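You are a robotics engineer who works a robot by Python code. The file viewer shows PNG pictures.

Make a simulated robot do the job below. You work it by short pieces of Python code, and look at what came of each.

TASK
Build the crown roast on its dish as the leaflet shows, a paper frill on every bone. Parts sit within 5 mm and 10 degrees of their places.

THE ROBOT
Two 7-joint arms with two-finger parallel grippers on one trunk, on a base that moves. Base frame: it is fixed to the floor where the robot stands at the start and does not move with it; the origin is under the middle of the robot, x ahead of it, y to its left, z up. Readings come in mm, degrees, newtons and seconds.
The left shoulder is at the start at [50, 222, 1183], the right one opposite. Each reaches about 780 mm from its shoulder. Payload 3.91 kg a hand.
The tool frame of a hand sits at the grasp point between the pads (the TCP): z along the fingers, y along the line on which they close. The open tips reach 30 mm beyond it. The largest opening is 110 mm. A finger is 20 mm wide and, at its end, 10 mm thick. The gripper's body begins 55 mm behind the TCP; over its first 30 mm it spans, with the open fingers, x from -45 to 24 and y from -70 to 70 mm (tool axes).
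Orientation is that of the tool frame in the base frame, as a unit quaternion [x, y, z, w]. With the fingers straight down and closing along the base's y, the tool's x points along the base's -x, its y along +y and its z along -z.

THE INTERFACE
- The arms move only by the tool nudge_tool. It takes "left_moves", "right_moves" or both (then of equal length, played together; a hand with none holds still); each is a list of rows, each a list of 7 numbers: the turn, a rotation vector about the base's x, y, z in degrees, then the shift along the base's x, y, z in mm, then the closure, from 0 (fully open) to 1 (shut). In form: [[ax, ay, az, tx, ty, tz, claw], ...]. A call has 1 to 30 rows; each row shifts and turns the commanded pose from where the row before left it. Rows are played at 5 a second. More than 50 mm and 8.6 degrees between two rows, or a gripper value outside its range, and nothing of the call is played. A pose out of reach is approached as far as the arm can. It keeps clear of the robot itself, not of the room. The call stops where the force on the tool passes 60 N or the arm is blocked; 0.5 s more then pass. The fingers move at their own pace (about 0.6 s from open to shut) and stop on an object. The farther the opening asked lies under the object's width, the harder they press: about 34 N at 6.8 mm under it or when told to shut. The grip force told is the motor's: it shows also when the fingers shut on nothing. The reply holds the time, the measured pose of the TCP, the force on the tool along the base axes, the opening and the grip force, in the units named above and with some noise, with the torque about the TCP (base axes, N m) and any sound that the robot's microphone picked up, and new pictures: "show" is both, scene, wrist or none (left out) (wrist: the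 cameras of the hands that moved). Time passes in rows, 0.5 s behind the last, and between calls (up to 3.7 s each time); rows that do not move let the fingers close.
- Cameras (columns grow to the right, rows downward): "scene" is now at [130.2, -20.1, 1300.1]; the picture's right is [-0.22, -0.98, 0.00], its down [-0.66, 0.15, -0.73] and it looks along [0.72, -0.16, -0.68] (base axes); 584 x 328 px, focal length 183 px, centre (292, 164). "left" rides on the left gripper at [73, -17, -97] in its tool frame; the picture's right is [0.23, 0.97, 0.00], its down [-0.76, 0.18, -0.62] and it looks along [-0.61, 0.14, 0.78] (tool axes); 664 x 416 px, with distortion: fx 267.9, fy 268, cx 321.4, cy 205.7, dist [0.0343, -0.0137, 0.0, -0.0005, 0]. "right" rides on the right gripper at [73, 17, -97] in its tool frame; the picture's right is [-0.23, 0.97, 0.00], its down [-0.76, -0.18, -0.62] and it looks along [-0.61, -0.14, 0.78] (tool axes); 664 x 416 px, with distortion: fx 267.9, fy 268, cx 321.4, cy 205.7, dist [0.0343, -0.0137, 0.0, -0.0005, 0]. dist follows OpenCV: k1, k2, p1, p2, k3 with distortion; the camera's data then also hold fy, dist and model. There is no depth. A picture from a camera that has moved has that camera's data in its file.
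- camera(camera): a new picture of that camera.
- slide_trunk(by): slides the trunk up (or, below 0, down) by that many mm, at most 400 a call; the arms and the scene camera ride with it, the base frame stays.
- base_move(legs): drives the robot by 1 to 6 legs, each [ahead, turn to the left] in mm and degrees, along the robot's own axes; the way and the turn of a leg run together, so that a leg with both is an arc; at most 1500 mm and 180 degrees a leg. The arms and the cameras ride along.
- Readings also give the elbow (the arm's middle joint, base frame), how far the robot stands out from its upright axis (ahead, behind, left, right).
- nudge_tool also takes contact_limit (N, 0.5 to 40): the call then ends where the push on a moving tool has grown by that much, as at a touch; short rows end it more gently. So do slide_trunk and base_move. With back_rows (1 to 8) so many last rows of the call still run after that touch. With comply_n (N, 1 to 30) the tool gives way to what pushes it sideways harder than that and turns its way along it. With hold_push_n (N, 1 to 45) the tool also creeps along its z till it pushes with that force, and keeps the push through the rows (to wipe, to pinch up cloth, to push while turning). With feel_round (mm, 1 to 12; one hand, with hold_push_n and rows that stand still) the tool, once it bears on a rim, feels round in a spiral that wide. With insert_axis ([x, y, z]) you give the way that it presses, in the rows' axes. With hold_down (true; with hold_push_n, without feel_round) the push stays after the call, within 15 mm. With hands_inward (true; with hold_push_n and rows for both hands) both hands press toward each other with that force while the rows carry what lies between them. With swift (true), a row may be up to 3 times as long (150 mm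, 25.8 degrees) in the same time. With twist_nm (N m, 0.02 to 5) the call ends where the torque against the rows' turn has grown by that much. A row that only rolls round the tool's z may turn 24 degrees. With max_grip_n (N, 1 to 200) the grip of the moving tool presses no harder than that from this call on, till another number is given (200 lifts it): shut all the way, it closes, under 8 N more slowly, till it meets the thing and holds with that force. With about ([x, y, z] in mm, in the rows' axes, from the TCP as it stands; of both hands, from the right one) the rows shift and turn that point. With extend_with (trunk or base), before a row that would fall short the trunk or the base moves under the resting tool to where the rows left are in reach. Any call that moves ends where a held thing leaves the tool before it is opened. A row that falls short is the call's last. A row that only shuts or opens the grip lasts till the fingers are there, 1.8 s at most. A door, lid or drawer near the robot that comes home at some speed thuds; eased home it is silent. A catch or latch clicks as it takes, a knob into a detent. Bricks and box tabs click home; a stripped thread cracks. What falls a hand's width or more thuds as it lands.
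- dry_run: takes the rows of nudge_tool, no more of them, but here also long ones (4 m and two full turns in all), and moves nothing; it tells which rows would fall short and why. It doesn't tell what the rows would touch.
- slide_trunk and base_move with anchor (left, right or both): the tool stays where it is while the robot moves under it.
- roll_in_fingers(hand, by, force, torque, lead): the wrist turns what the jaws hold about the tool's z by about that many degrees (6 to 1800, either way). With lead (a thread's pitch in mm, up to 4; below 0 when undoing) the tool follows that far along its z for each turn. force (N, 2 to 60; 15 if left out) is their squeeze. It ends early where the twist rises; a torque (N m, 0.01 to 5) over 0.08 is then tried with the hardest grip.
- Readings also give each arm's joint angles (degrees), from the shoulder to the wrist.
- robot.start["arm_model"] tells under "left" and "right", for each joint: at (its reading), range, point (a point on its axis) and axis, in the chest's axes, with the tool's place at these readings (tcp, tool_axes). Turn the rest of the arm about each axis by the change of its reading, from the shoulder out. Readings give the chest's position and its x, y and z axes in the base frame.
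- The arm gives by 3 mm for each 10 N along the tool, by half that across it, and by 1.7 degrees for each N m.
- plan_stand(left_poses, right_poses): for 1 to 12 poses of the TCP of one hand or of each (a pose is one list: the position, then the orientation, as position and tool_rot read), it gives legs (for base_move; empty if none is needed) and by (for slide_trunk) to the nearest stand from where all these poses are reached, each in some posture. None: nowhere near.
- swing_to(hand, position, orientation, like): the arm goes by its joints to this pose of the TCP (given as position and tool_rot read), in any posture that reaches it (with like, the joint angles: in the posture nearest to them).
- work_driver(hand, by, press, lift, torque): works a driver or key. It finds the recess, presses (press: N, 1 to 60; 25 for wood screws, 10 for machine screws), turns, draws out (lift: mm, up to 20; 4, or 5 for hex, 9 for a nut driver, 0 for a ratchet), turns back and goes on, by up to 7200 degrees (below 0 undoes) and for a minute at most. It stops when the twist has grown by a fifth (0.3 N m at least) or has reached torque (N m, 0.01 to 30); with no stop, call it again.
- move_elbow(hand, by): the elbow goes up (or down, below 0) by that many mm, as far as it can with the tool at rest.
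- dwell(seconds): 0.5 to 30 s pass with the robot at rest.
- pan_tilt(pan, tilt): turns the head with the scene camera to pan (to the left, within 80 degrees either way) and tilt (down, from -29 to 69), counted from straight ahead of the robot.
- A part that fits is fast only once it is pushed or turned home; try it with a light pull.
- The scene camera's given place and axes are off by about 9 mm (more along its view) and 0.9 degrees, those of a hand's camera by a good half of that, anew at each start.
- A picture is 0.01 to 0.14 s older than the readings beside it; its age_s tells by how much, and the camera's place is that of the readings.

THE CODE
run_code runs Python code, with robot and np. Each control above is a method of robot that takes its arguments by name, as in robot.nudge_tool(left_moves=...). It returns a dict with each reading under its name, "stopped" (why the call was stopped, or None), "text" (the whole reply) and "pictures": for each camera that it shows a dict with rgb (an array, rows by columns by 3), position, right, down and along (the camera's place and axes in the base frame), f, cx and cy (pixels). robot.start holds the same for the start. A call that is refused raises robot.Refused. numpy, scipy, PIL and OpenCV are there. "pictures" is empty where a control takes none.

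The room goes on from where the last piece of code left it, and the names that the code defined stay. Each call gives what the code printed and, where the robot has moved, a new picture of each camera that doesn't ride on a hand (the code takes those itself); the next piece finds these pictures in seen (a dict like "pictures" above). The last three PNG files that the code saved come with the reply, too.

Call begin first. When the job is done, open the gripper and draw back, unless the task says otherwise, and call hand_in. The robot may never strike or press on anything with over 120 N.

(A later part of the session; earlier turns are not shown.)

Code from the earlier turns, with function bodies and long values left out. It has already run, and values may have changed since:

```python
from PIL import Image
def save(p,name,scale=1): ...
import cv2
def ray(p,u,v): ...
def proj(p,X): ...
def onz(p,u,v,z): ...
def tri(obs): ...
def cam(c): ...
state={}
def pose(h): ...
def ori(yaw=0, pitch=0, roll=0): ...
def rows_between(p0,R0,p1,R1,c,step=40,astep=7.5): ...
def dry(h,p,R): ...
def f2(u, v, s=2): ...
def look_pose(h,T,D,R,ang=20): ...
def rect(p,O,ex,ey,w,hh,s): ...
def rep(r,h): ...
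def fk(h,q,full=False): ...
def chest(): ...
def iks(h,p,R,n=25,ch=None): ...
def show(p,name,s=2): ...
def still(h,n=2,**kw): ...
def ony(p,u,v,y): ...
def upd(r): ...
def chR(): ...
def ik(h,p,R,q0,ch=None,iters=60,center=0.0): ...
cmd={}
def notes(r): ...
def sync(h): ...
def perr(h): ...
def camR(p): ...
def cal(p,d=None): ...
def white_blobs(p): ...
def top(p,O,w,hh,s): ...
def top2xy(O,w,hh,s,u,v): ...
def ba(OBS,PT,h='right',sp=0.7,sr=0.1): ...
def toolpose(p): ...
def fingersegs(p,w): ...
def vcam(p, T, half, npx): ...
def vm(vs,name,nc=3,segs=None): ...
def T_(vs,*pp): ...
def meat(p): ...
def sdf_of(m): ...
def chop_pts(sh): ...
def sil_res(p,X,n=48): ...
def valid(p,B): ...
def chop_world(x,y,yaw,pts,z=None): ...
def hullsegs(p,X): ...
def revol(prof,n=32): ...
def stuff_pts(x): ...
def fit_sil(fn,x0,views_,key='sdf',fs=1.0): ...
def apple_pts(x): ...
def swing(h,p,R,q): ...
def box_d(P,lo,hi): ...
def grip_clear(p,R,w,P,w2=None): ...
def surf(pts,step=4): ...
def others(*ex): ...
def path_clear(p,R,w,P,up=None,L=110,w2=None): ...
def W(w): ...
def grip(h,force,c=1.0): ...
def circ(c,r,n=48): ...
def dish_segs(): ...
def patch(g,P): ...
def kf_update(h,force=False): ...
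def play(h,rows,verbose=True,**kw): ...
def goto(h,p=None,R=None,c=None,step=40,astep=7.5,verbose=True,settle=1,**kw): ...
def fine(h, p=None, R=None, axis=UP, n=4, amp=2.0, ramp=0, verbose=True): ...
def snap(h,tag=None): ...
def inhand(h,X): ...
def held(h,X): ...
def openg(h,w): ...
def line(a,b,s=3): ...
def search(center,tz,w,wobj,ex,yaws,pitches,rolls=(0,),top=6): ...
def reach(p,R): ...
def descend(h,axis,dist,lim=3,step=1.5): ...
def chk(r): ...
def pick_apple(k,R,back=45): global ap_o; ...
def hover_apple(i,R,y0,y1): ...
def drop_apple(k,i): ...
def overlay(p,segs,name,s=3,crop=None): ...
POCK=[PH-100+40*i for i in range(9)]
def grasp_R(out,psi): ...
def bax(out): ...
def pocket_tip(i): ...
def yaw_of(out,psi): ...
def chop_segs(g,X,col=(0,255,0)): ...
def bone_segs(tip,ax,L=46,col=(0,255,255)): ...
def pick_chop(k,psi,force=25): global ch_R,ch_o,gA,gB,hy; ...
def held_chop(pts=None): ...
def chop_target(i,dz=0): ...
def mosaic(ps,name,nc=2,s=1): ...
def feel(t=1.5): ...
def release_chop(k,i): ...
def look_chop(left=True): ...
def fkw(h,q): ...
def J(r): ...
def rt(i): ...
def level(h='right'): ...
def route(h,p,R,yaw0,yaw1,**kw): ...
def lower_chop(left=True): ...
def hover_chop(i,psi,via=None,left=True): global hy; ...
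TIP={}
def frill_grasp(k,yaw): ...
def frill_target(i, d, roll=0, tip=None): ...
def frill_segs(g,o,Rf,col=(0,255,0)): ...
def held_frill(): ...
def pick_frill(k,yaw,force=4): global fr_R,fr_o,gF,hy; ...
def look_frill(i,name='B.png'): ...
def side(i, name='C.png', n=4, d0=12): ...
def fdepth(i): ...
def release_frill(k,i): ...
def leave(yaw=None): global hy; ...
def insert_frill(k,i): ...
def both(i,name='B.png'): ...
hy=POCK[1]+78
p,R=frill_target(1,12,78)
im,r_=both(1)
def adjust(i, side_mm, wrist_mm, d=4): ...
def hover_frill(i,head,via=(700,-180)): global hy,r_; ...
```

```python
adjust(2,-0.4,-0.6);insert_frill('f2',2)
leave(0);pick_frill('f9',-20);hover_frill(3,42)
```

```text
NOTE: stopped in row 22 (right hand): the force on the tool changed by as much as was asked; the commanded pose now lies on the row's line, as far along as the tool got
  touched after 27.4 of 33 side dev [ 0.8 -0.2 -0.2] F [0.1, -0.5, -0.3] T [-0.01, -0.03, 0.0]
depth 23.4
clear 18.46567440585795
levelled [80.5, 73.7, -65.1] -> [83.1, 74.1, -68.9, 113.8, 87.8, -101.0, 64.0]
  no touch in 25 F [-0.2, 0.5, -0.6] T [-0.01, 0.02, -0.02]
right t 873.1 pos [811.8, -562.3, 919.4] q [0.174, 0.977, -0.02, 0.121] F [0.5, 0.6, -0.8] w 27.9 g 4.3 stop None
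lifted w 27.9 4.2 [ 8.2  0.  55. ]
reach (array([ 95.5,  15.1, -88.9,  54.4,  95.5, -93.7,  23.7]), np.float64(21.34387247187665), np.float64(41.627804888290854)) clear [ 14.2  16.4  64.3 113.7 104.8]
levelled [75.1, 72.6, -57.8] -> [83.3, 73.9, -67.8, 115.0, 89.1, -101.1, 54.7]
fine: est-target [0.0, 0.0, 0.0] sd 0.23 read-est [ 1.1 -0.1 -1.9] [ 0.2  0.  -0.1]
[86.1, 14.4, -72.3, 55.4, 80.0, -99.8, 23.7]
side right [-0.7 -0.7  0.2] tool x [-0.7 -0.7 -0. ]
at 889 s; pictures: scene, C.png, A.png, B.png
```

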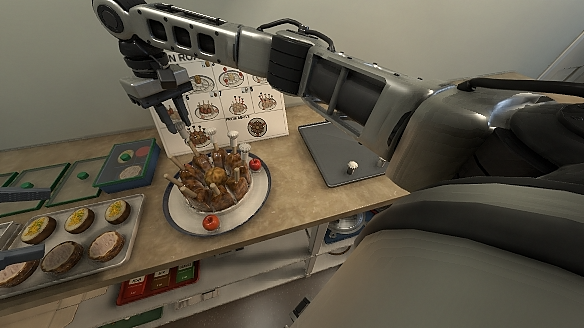

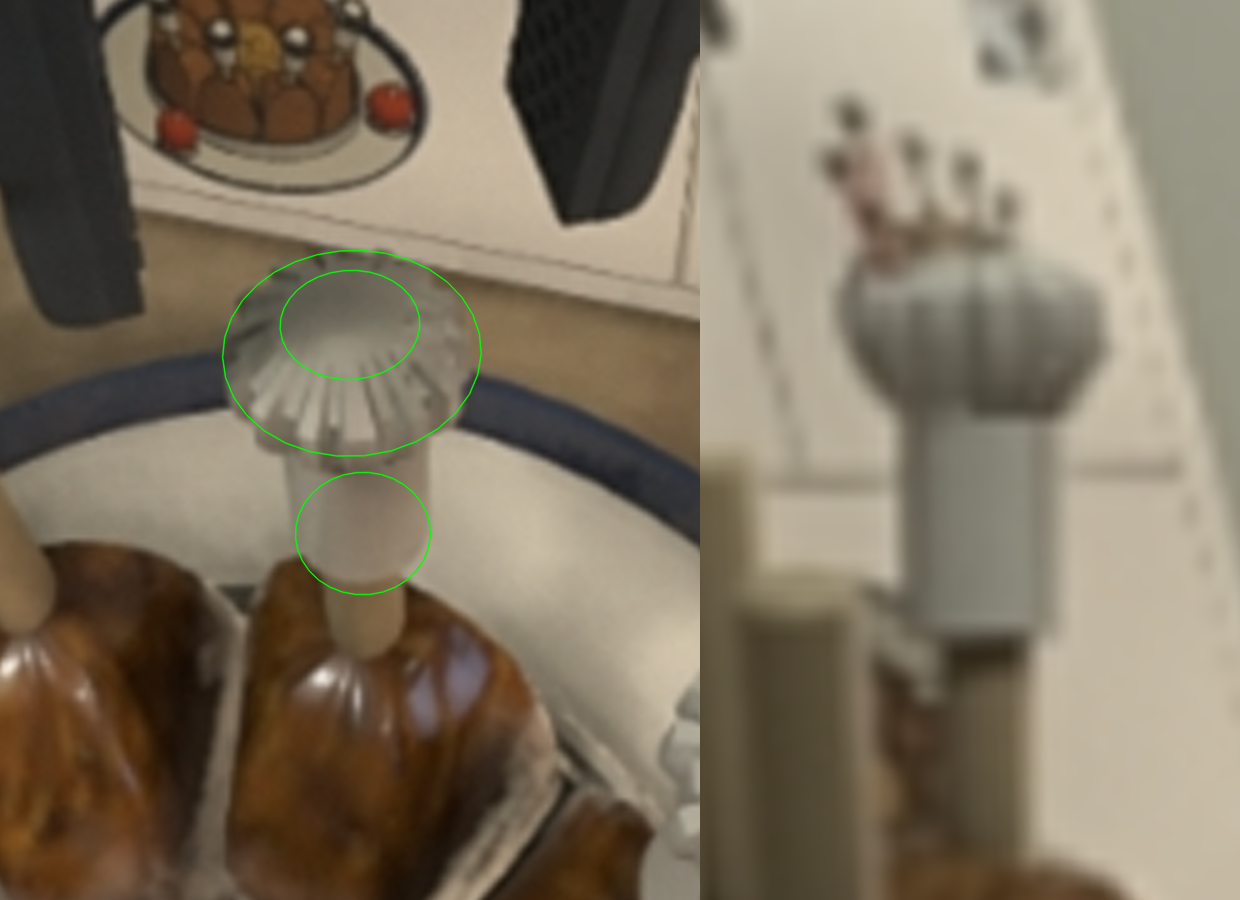

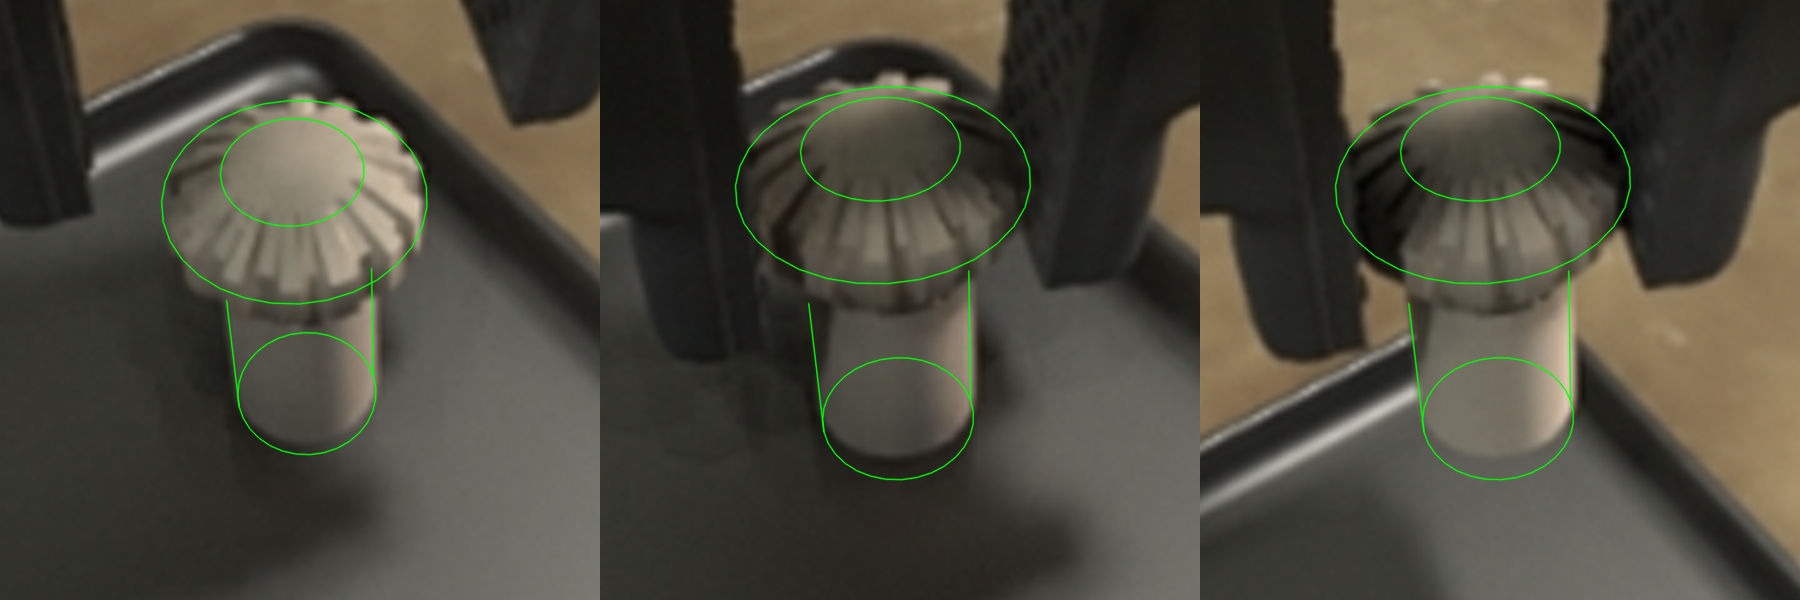

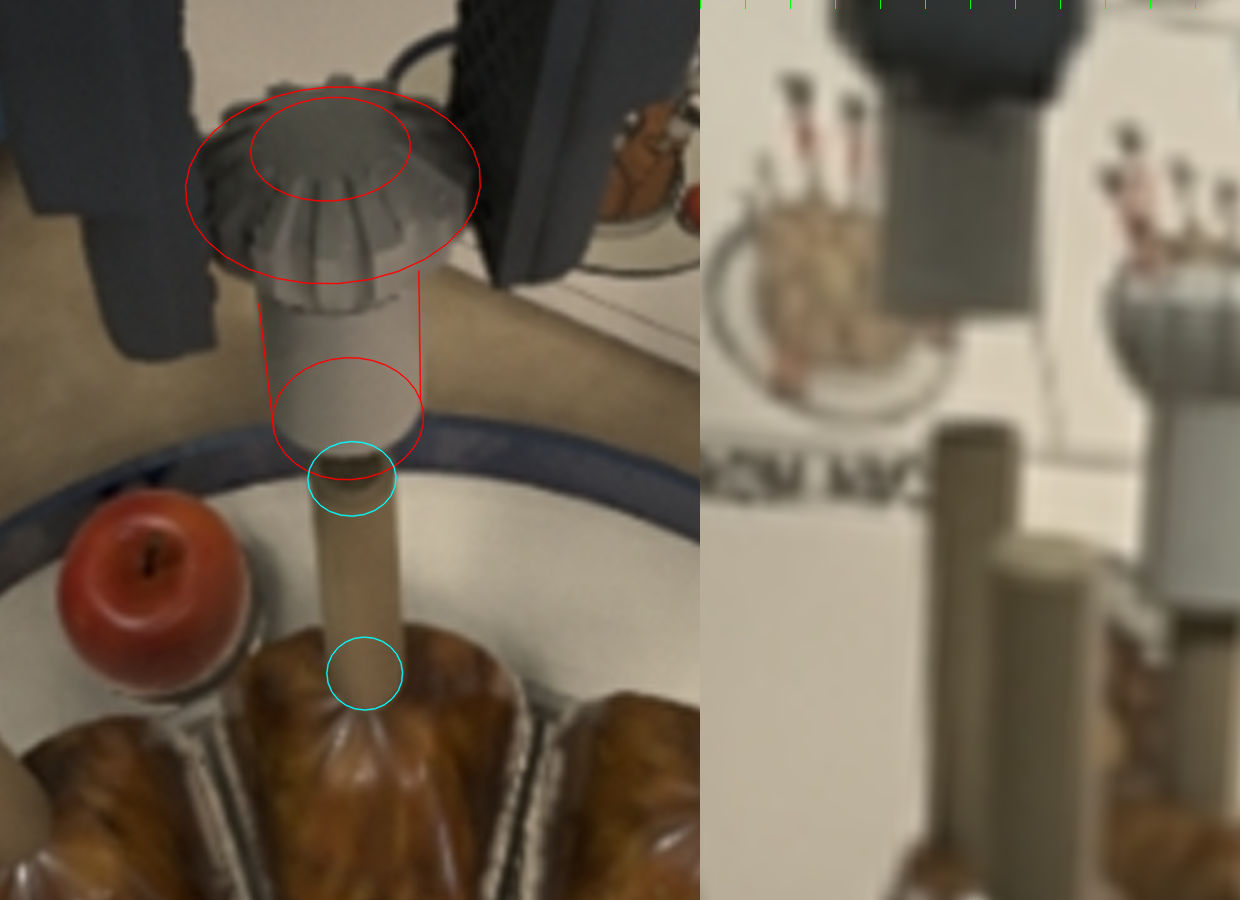

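```python
adjust(3,1.4,0.8);insert_frill('f9',3)
print(state['chest position'],state['chest axes'],state['left_position'],cmd['left'][0])
leave(25);pick_frill('f3',20);hover_frill(4,42)
```

```text
NOTE: stopped in row 23 (right hand): the force on the tool changed by as much as was asked; the commanded pose now lies on the row's line, as far along as the tool got
  touched after 27.9 of 33 side dev [-1.  -1.7  0.4] F [0.8, 0.3, -0.1] T [0.02, -0.01, 0.01]
depth 23.9
[192.2, -43.4, 1193.7] [[0.9016, 0.4326, 0.0], [-0.4326, 0.9016, -0.0001], [0.0, 0.0001, 1.0]] [541.2, 305.1, 1049.3] [ 540.5  304.2 1050.7]
clear 25.54281120849738
  no touch in 25 F [-0.2, -0.1, -0.7] T [-0.02, -0.01, -0.01]
right t 911.2 pos [606.1, -323.7, 918.1] q [-0.173, 0.977, 0.023, 0.119] F [-0.4, 0.8, 0.2] w 27.9 g 4.1 stop None
lifted w 27.9 4.2 [ 8.4  0.  54.7]
reach (array([ 98.5,   7.3, -94.6,  61. ,  92.9, -93.6,  36. ]), np.float64(21.424312057464178), np.float64(42.877681069671944)) clear [ 14.3  23.4  72.8 123.4 109.7]
levelled [78.1, 119.7, -74.9] -> [88.3, 118.5, -80.7, 135.6, 90.7, -81.9, 23.3]
fine: est-target [0.01, -0.22, 0.1] sd 0.23 read-est [ 0.1 -1.7  1. ] [ 0.1  0.1 -0.1]
[91.9, 7.1, -82.9, 60.8, 81.9, -99.8, 35.6]
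side right [-0.7 -0.7  0.2] tool x [-0.7 -0.7 -0. ]
at 924 s; pictures: scene, C.png, A.png, B.png
```

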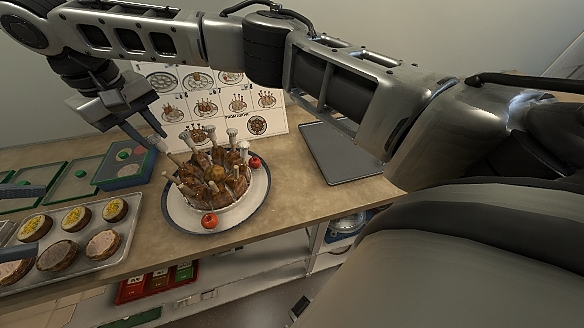

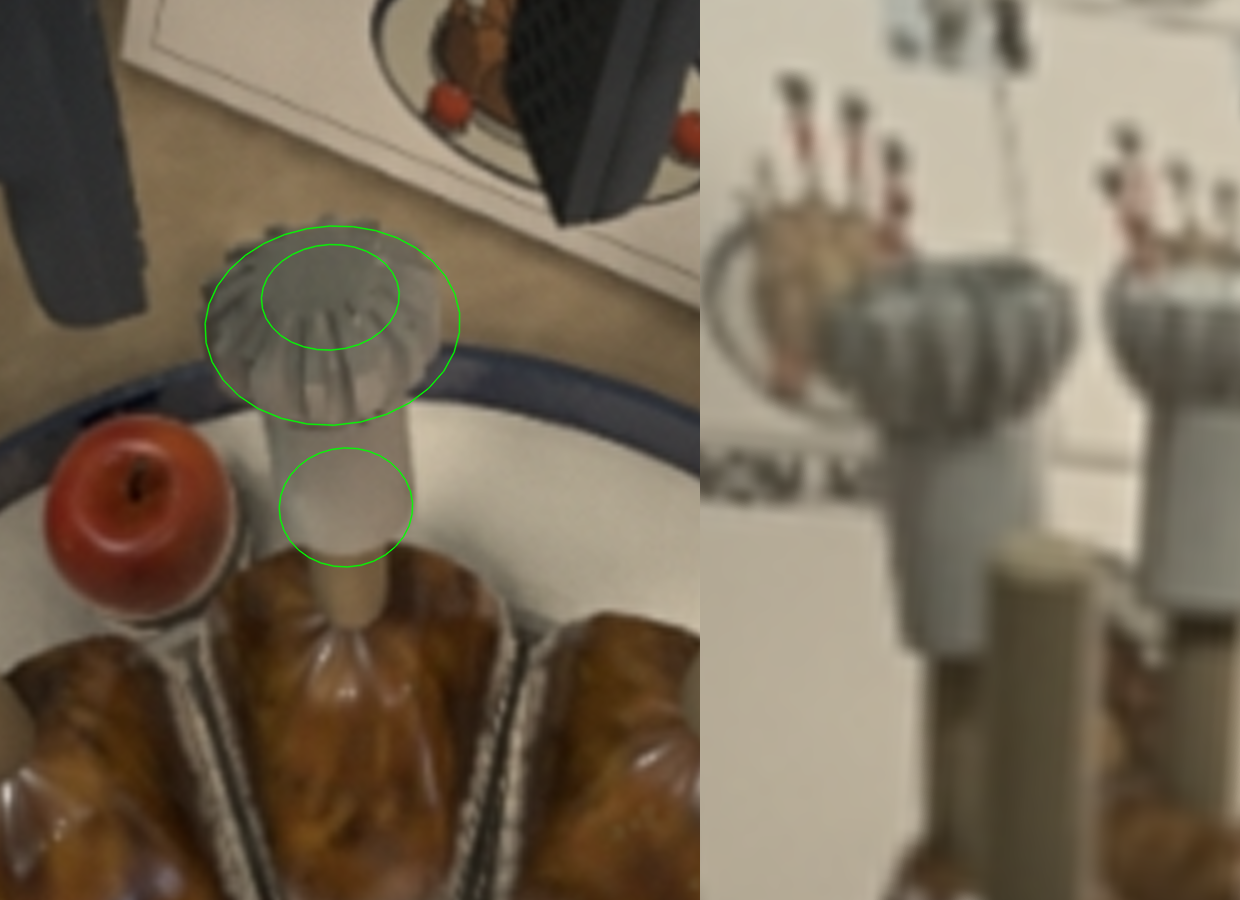

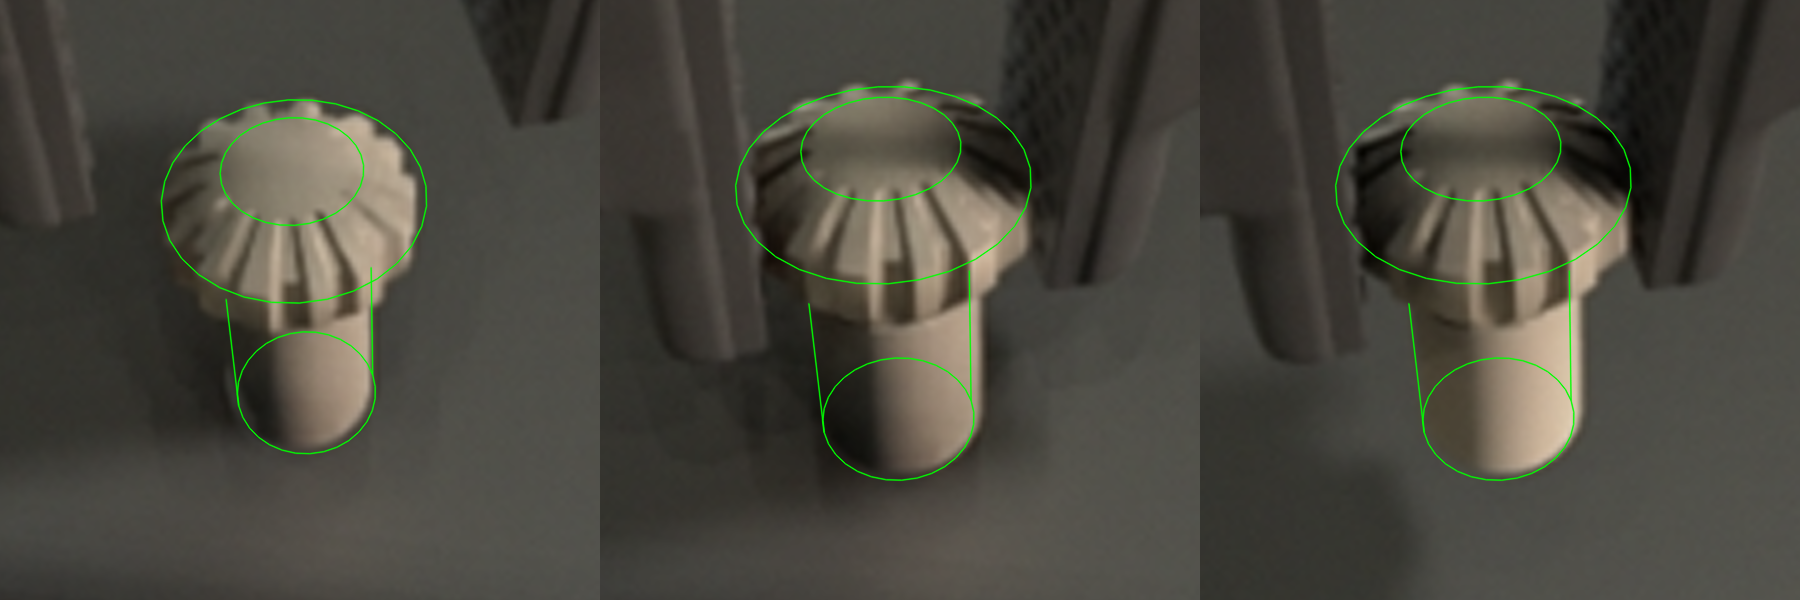

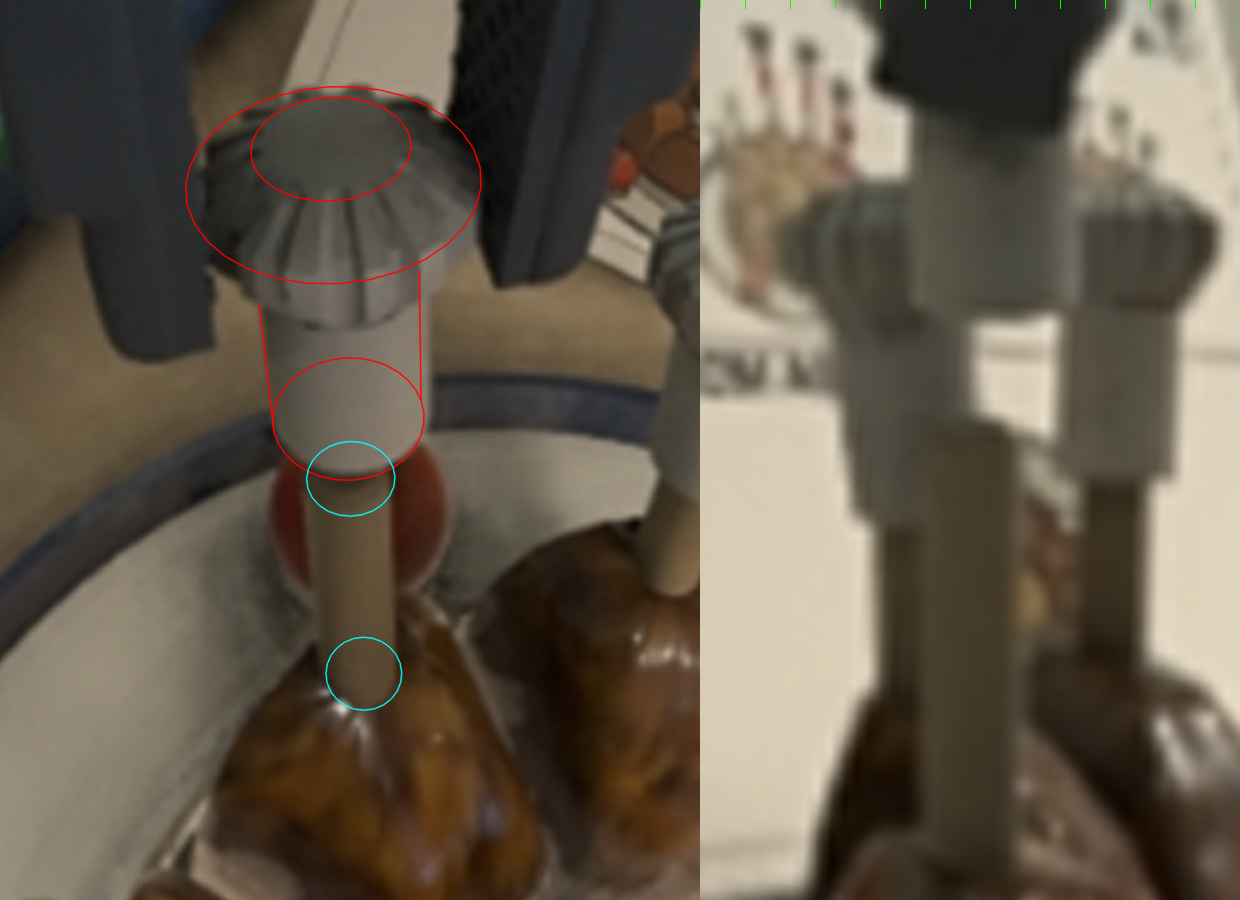

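```python
adjust(4,-2.5,-0.7,d=6);still('right',1);im,r_=both(4)
```

```text
side right [-0.7 -0.7  0.2] tool x [-0.7 -0.7 -0. ]
at 925 s; pictures: scene, B.png
```

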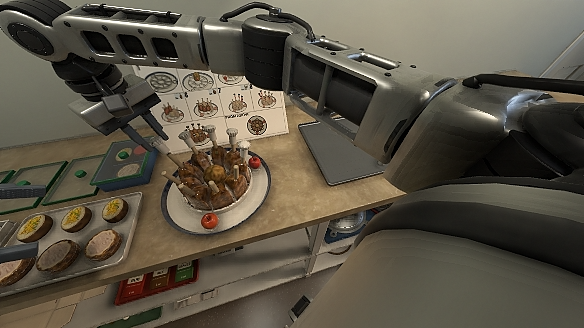

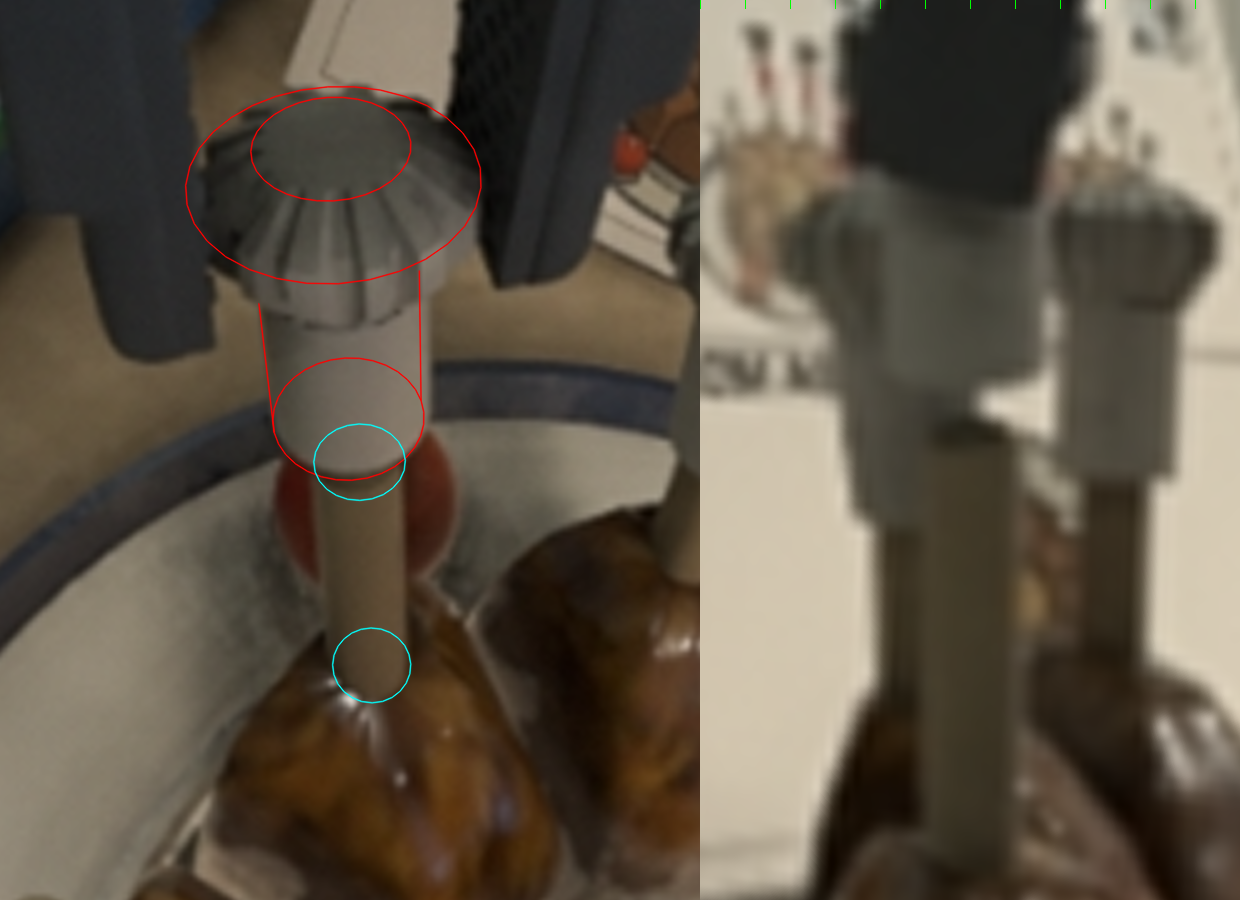

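```python
adjust(4,0.3,0.5);insert_frill('f3',4)
leave(60);pick_frill('f4',100);hover_frill(5,32)
```

```text
NOTE: stopped in row 24 (right hand): the force on the tool changed by as much as was asked; the commanded pose now lies on the row's line, as far along as the tool got
  touched after 30.0 of 33 side dev [-0.5 -0.5  0.2] F [0.3, -0.2, -0.8] T [0.02, -0.01, 0.01]
depth 26.0
clear 15.24686635889496
  no touch in 25 F [-0.4, 0.2, -0.3] T [0.03, 0.06, 0.01]
right t 947.5 pos [614.0, -436.2, 917.7] q [0.76, -0.638, -0.091, -0.078] F [-0.7, -1.3, -0.8] w 27.7 g 3.8 stop None
lifted w 27.7 3.4 [ 8.4  0.  54.9]
reach (array([ 104.3,    6.5, -100.8,   82.4,   90. ,  -91.3,   66.3]), np.float64(23.665065657078344), np.float64(34.98323496588091)) clear [ 25.   37.9  83.1 126.7 108.2]
levelled [84.2, 119.3, -81.7] -> [91.1, 118.7, -84.1, 105.0, 105.2, -96.0, -86.4]
fine: est-target [-0.1, 0.16, 0.07] sd 0.23 read-est [-2.2  0.5  0.1] [ 0.3  0.3 -0.1]
[95.9, 7.3, -89.2, 82.3, 80.4, -100.3, 65.6]
side right [-0.9 -0.5  0.1] tool x [-0.8 -0.6 -0.2]
at 961 s; pictures: scene, C.png, A.png, B.png
```

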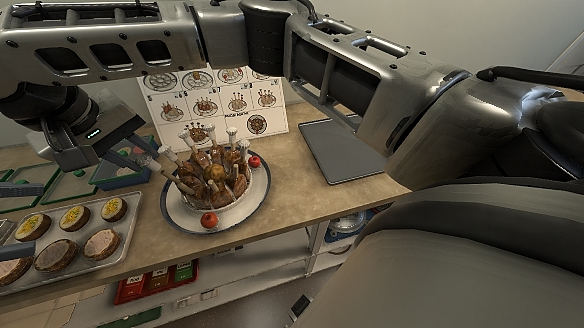

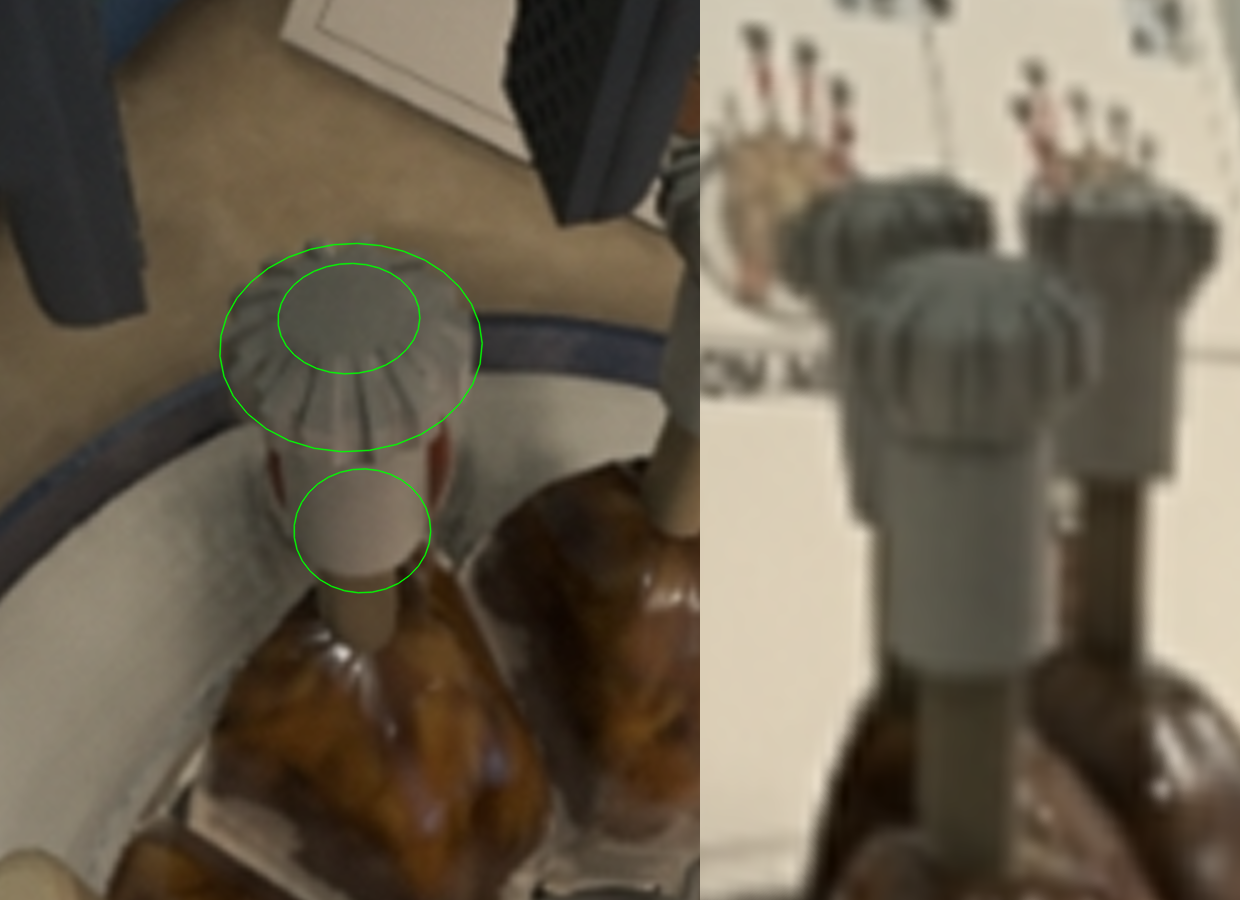

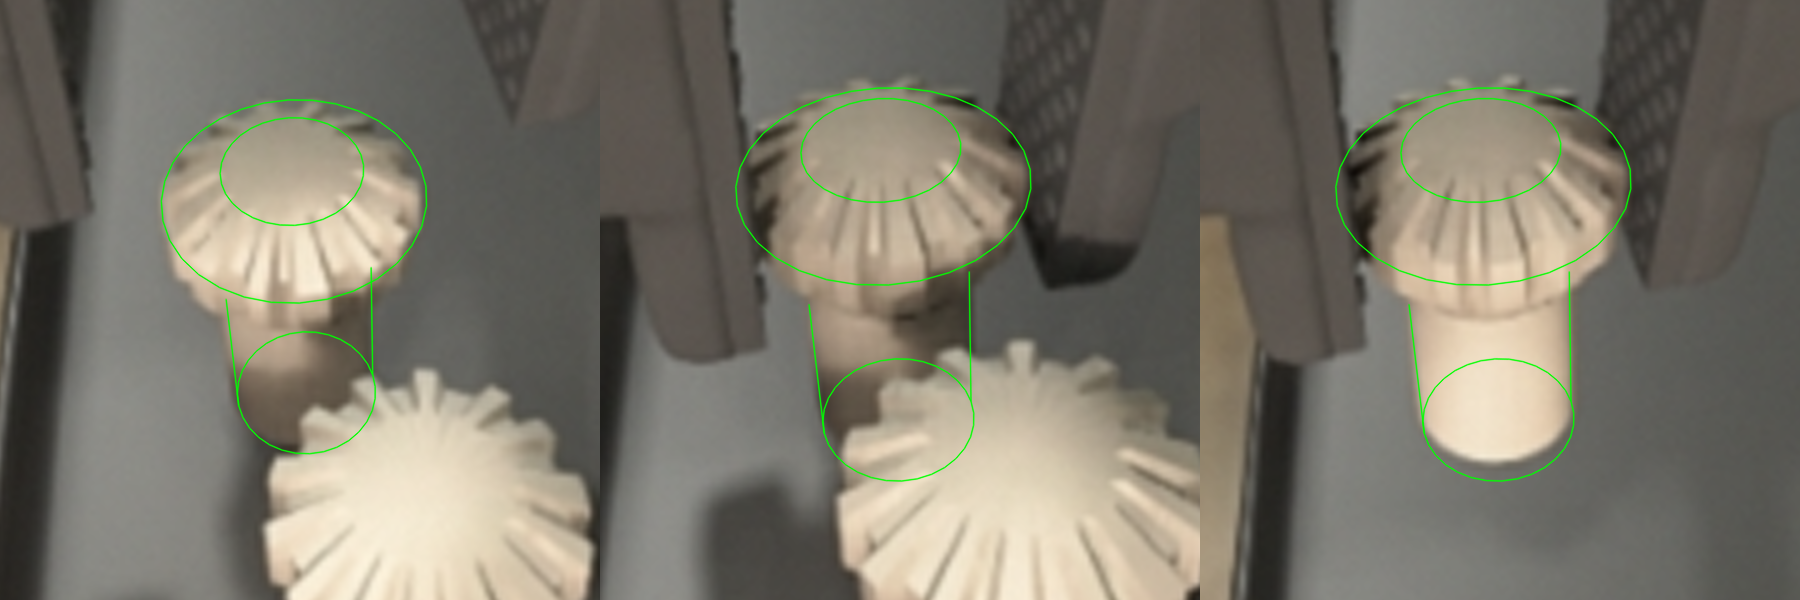

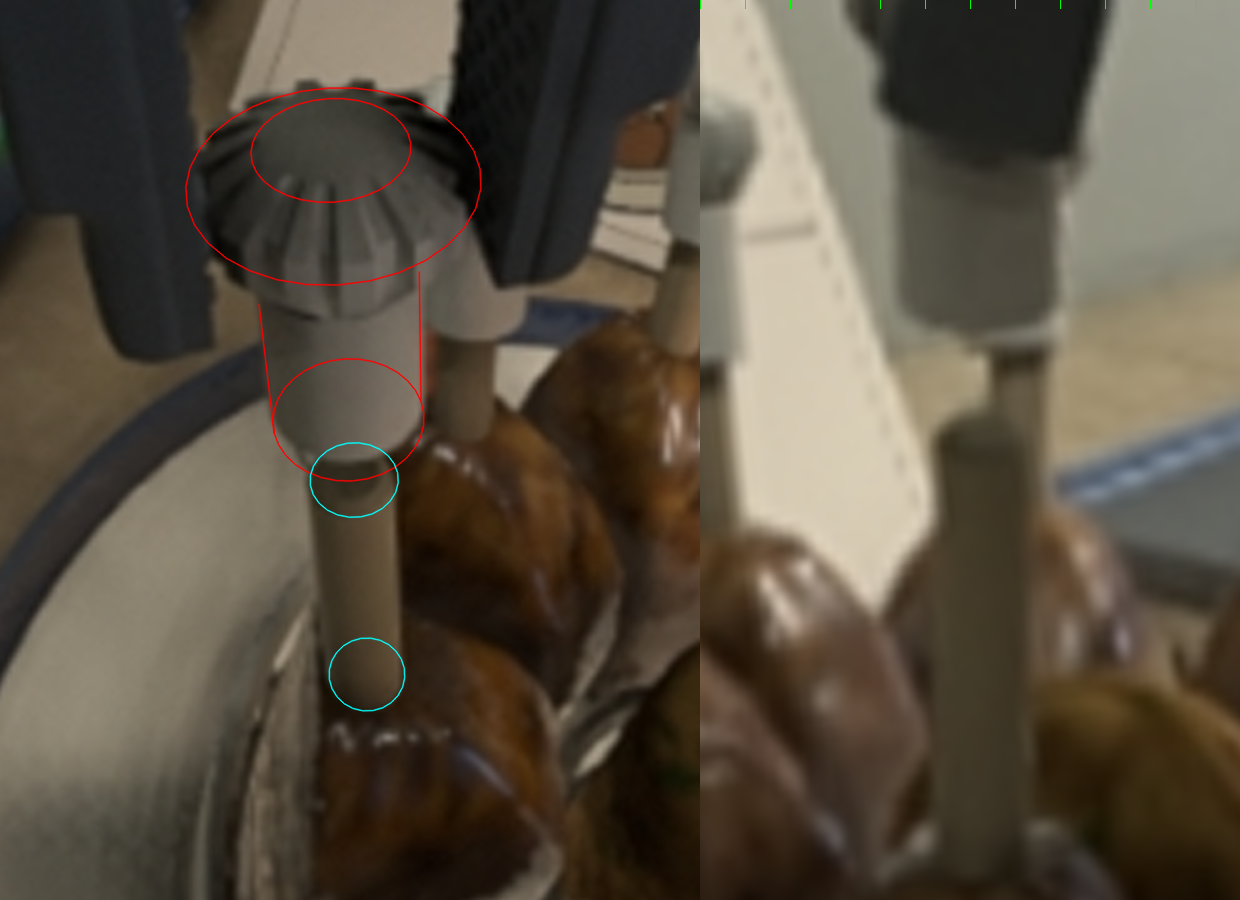

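```python
adjust(5,0.5,0.5);insert_frill('f4',5)
leave(60);pick_frill('f5',90);hover_frill(6,15)
```

```text
NOTE: stopped in row 24 (right hand): the force on the tool changed by as much as was asked; the commanded pose now lies on the row's line, as far along as the tool got
  touched after 28.6 of 33 side dev [ 0.7 -0.1  0.1] F [-0.2, 1.0, -0.3] T [-0.02, -0.01, 0.03]
depth 24.6
clear 22.470621756404434
levelled [95.0, 77.3, -80.9] -> [93.5, 77.0, -78.6, 111.7, 95.9, -96.4, 1.2]
  no touch in 25 F [-0.3, -0.6, -0.7] T [0.02, -0.01, -0.02]
right t 984.3 pos [621.0, -475.2, 917.9] q [0.702, -0.702, -0.086, -0.084] F [-0.2, 0.1, 0.2] w 28.5 g 4.7 stop None
lifted w 28.5 3.9 [ 8.1  0.  54.9]
reach (array([ 111.2,   10.3, -104.7,  107. ,   86.4,  -89.6,  103.9]), np.float64(25.3955552133653), np.float64(18.505407290145964)) clear [ 23.4  34.3  83.6 133.4 124.5]
levelled [83.5, 119.6, -81.2] -> [90.8, 119.1, -83.7, 97.6, 104.4, -96.0, -84.3]
fine: est-target [0.0, 0.0, 0.0] sd 0.23 read-est [-1.3 -0.  -0.3] [-0.  -0.3 -0.1]
[102.9, 11.8, -96.2, 107.0, 80.2, -98.7, 102.9]
side right [-0.9 -0.3 -0.2] tool x [-0.9 -0.3 -0.4]
at 998 s; pictures: scene, C.png, A.png, B.png
```

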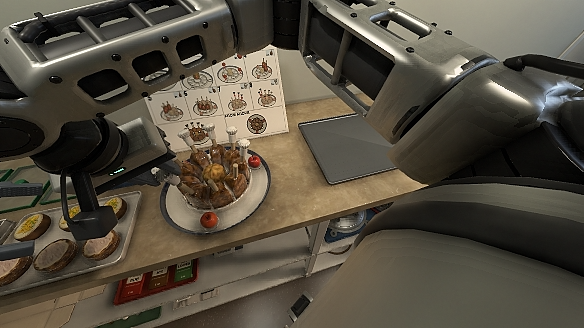

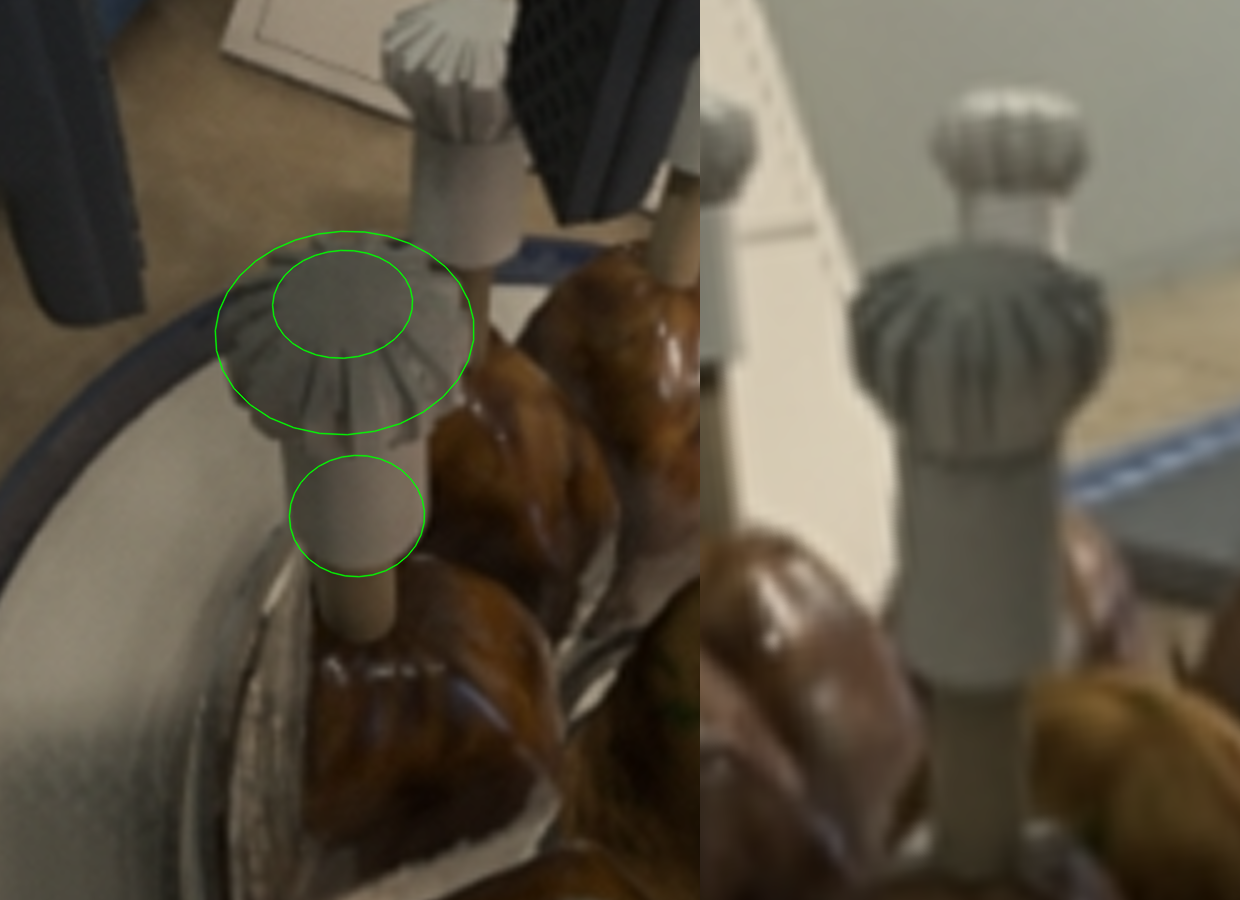

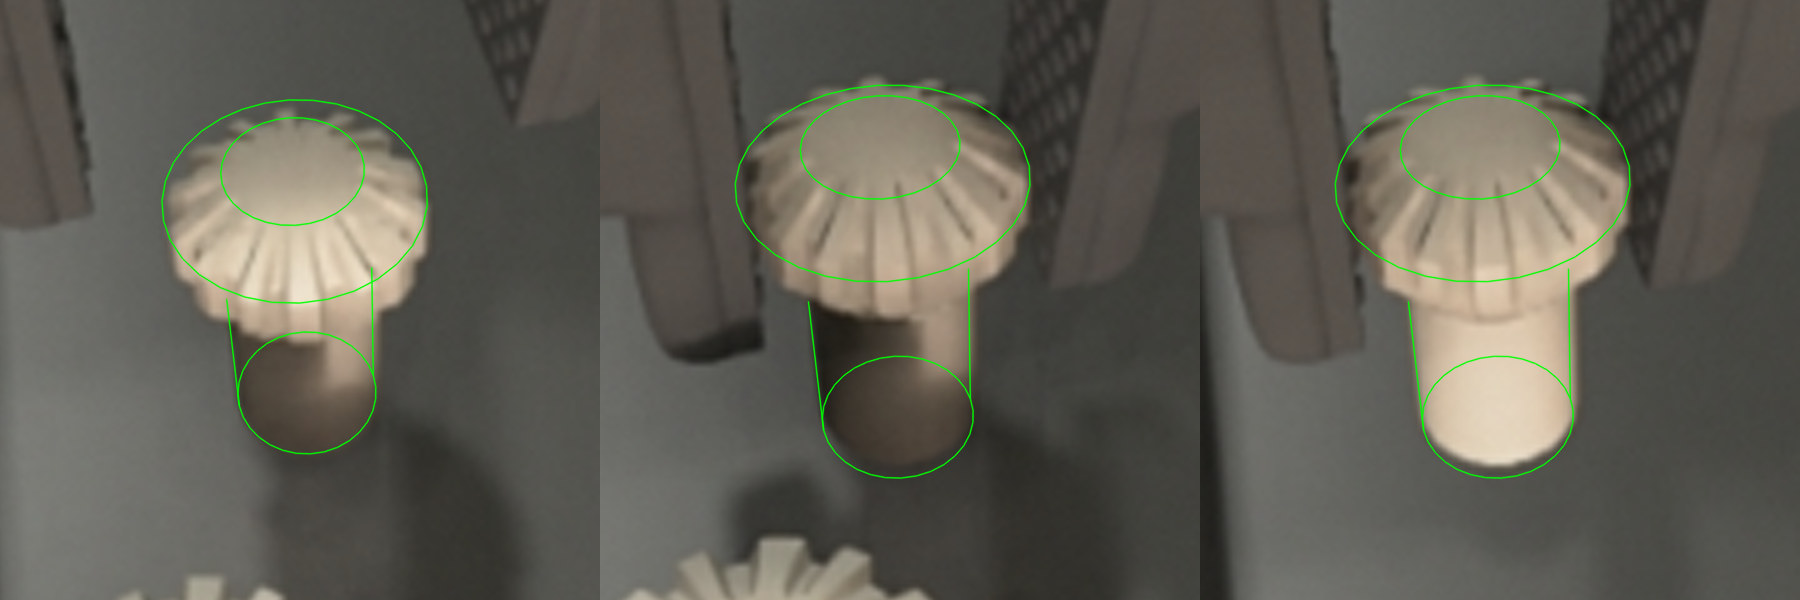

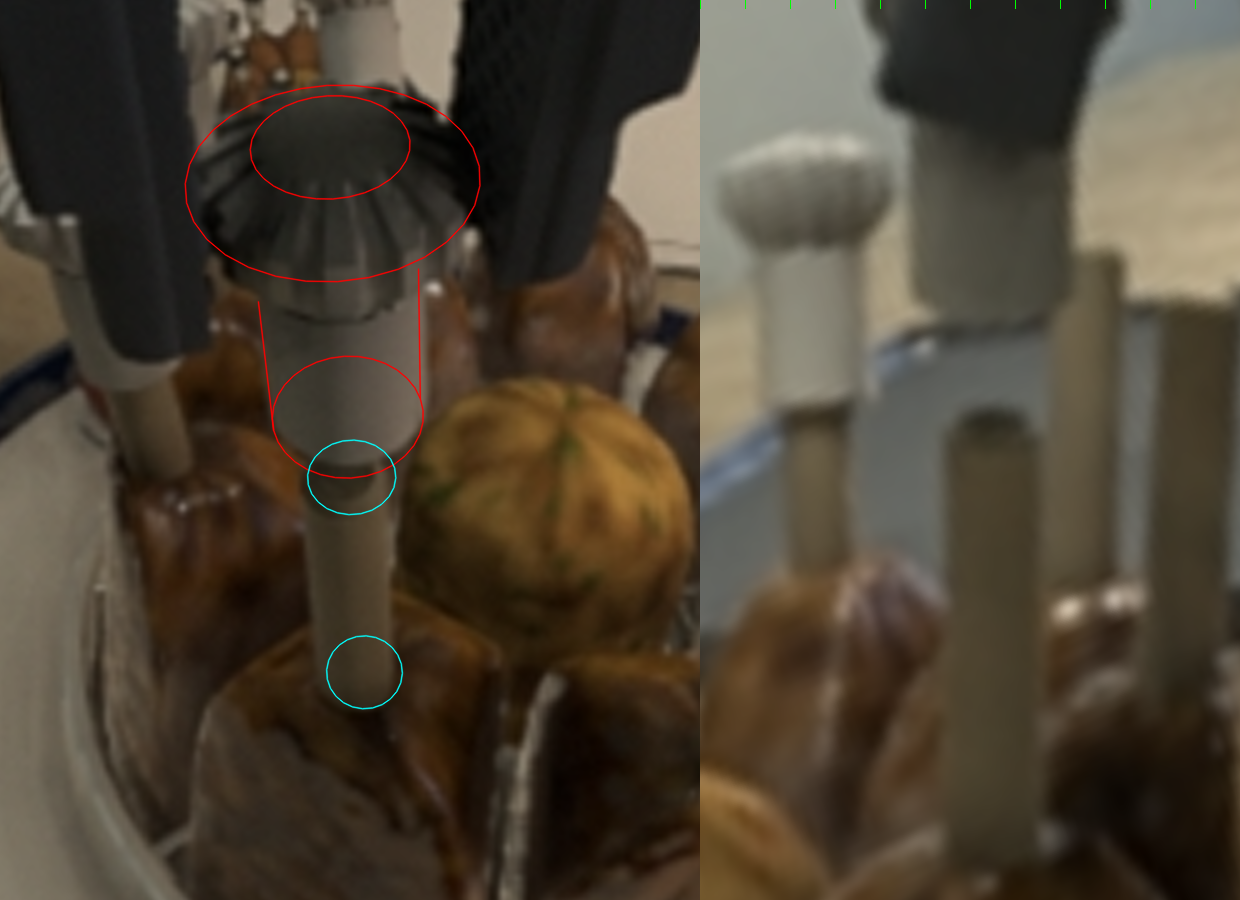

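```python
adjust(6,0.2,-0.3);insert_frill('f5',6)
leave(60)
chk(goto('left',[480,295,1050],ori(-66,52),verbose=False));fine('left',n=3,ramp=1.5,verbose=False)
pick_frill('f6',90);hover_frill(7,22)
```

```text
NOTE: stopped in row 24 (right hand): the force on the tool changed by as much as was asked; the commanded pose now lies on the row's line, as far along as the tool got
  touched after 29.4 of 33 side dev [-0.  -1.9  0.2] F [0.5, 0.6, 0.4] T [0.0, -0.02, -0.05]
depth 25.4
clear 17.590446678122277
levelled [98.5, 77.2, -85.3] -> [96.8, 77.0, -82.4, 110.9, 96.5, -95.9, 0.6]
  no touch in 25 F [-0.2, 0.3, -0.6] T [-0.02, 0.0, 0.03]
right t 1025.0 pos [600.8, -528.6, 918.5] q [-0.701, 0.702, 0.087, 0.087] F [0.5, -0.5, -0.3] w 28.4 g 3.1 stop None
lifted w 28.4 3.0 [ 8.2  0.  55. ]
reach (array([ 108.6,   28.7, -100.7,  130.7,   75.3,  -88.2,  105.7]), np.float64(13.326257139013734), np.float64(23.199257681381457)) clear [ 14.3  26.7  78.  128.2 128.7]
fine: est-target [0.0, 0.0, 0.0] sd 0.23 read-est [-0.2  0.6  1.6] [-0.2  0.  -0.1]
[96.0, 29.3, -88.9, 130.4, 70.4, -99.4, 102.3]
side right [-0.9 -0.4 -0.2] tool x [-0.8 -0.3 -0.5]
at 1038 s; pictures: scene, C.png, A.png, B.png
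```

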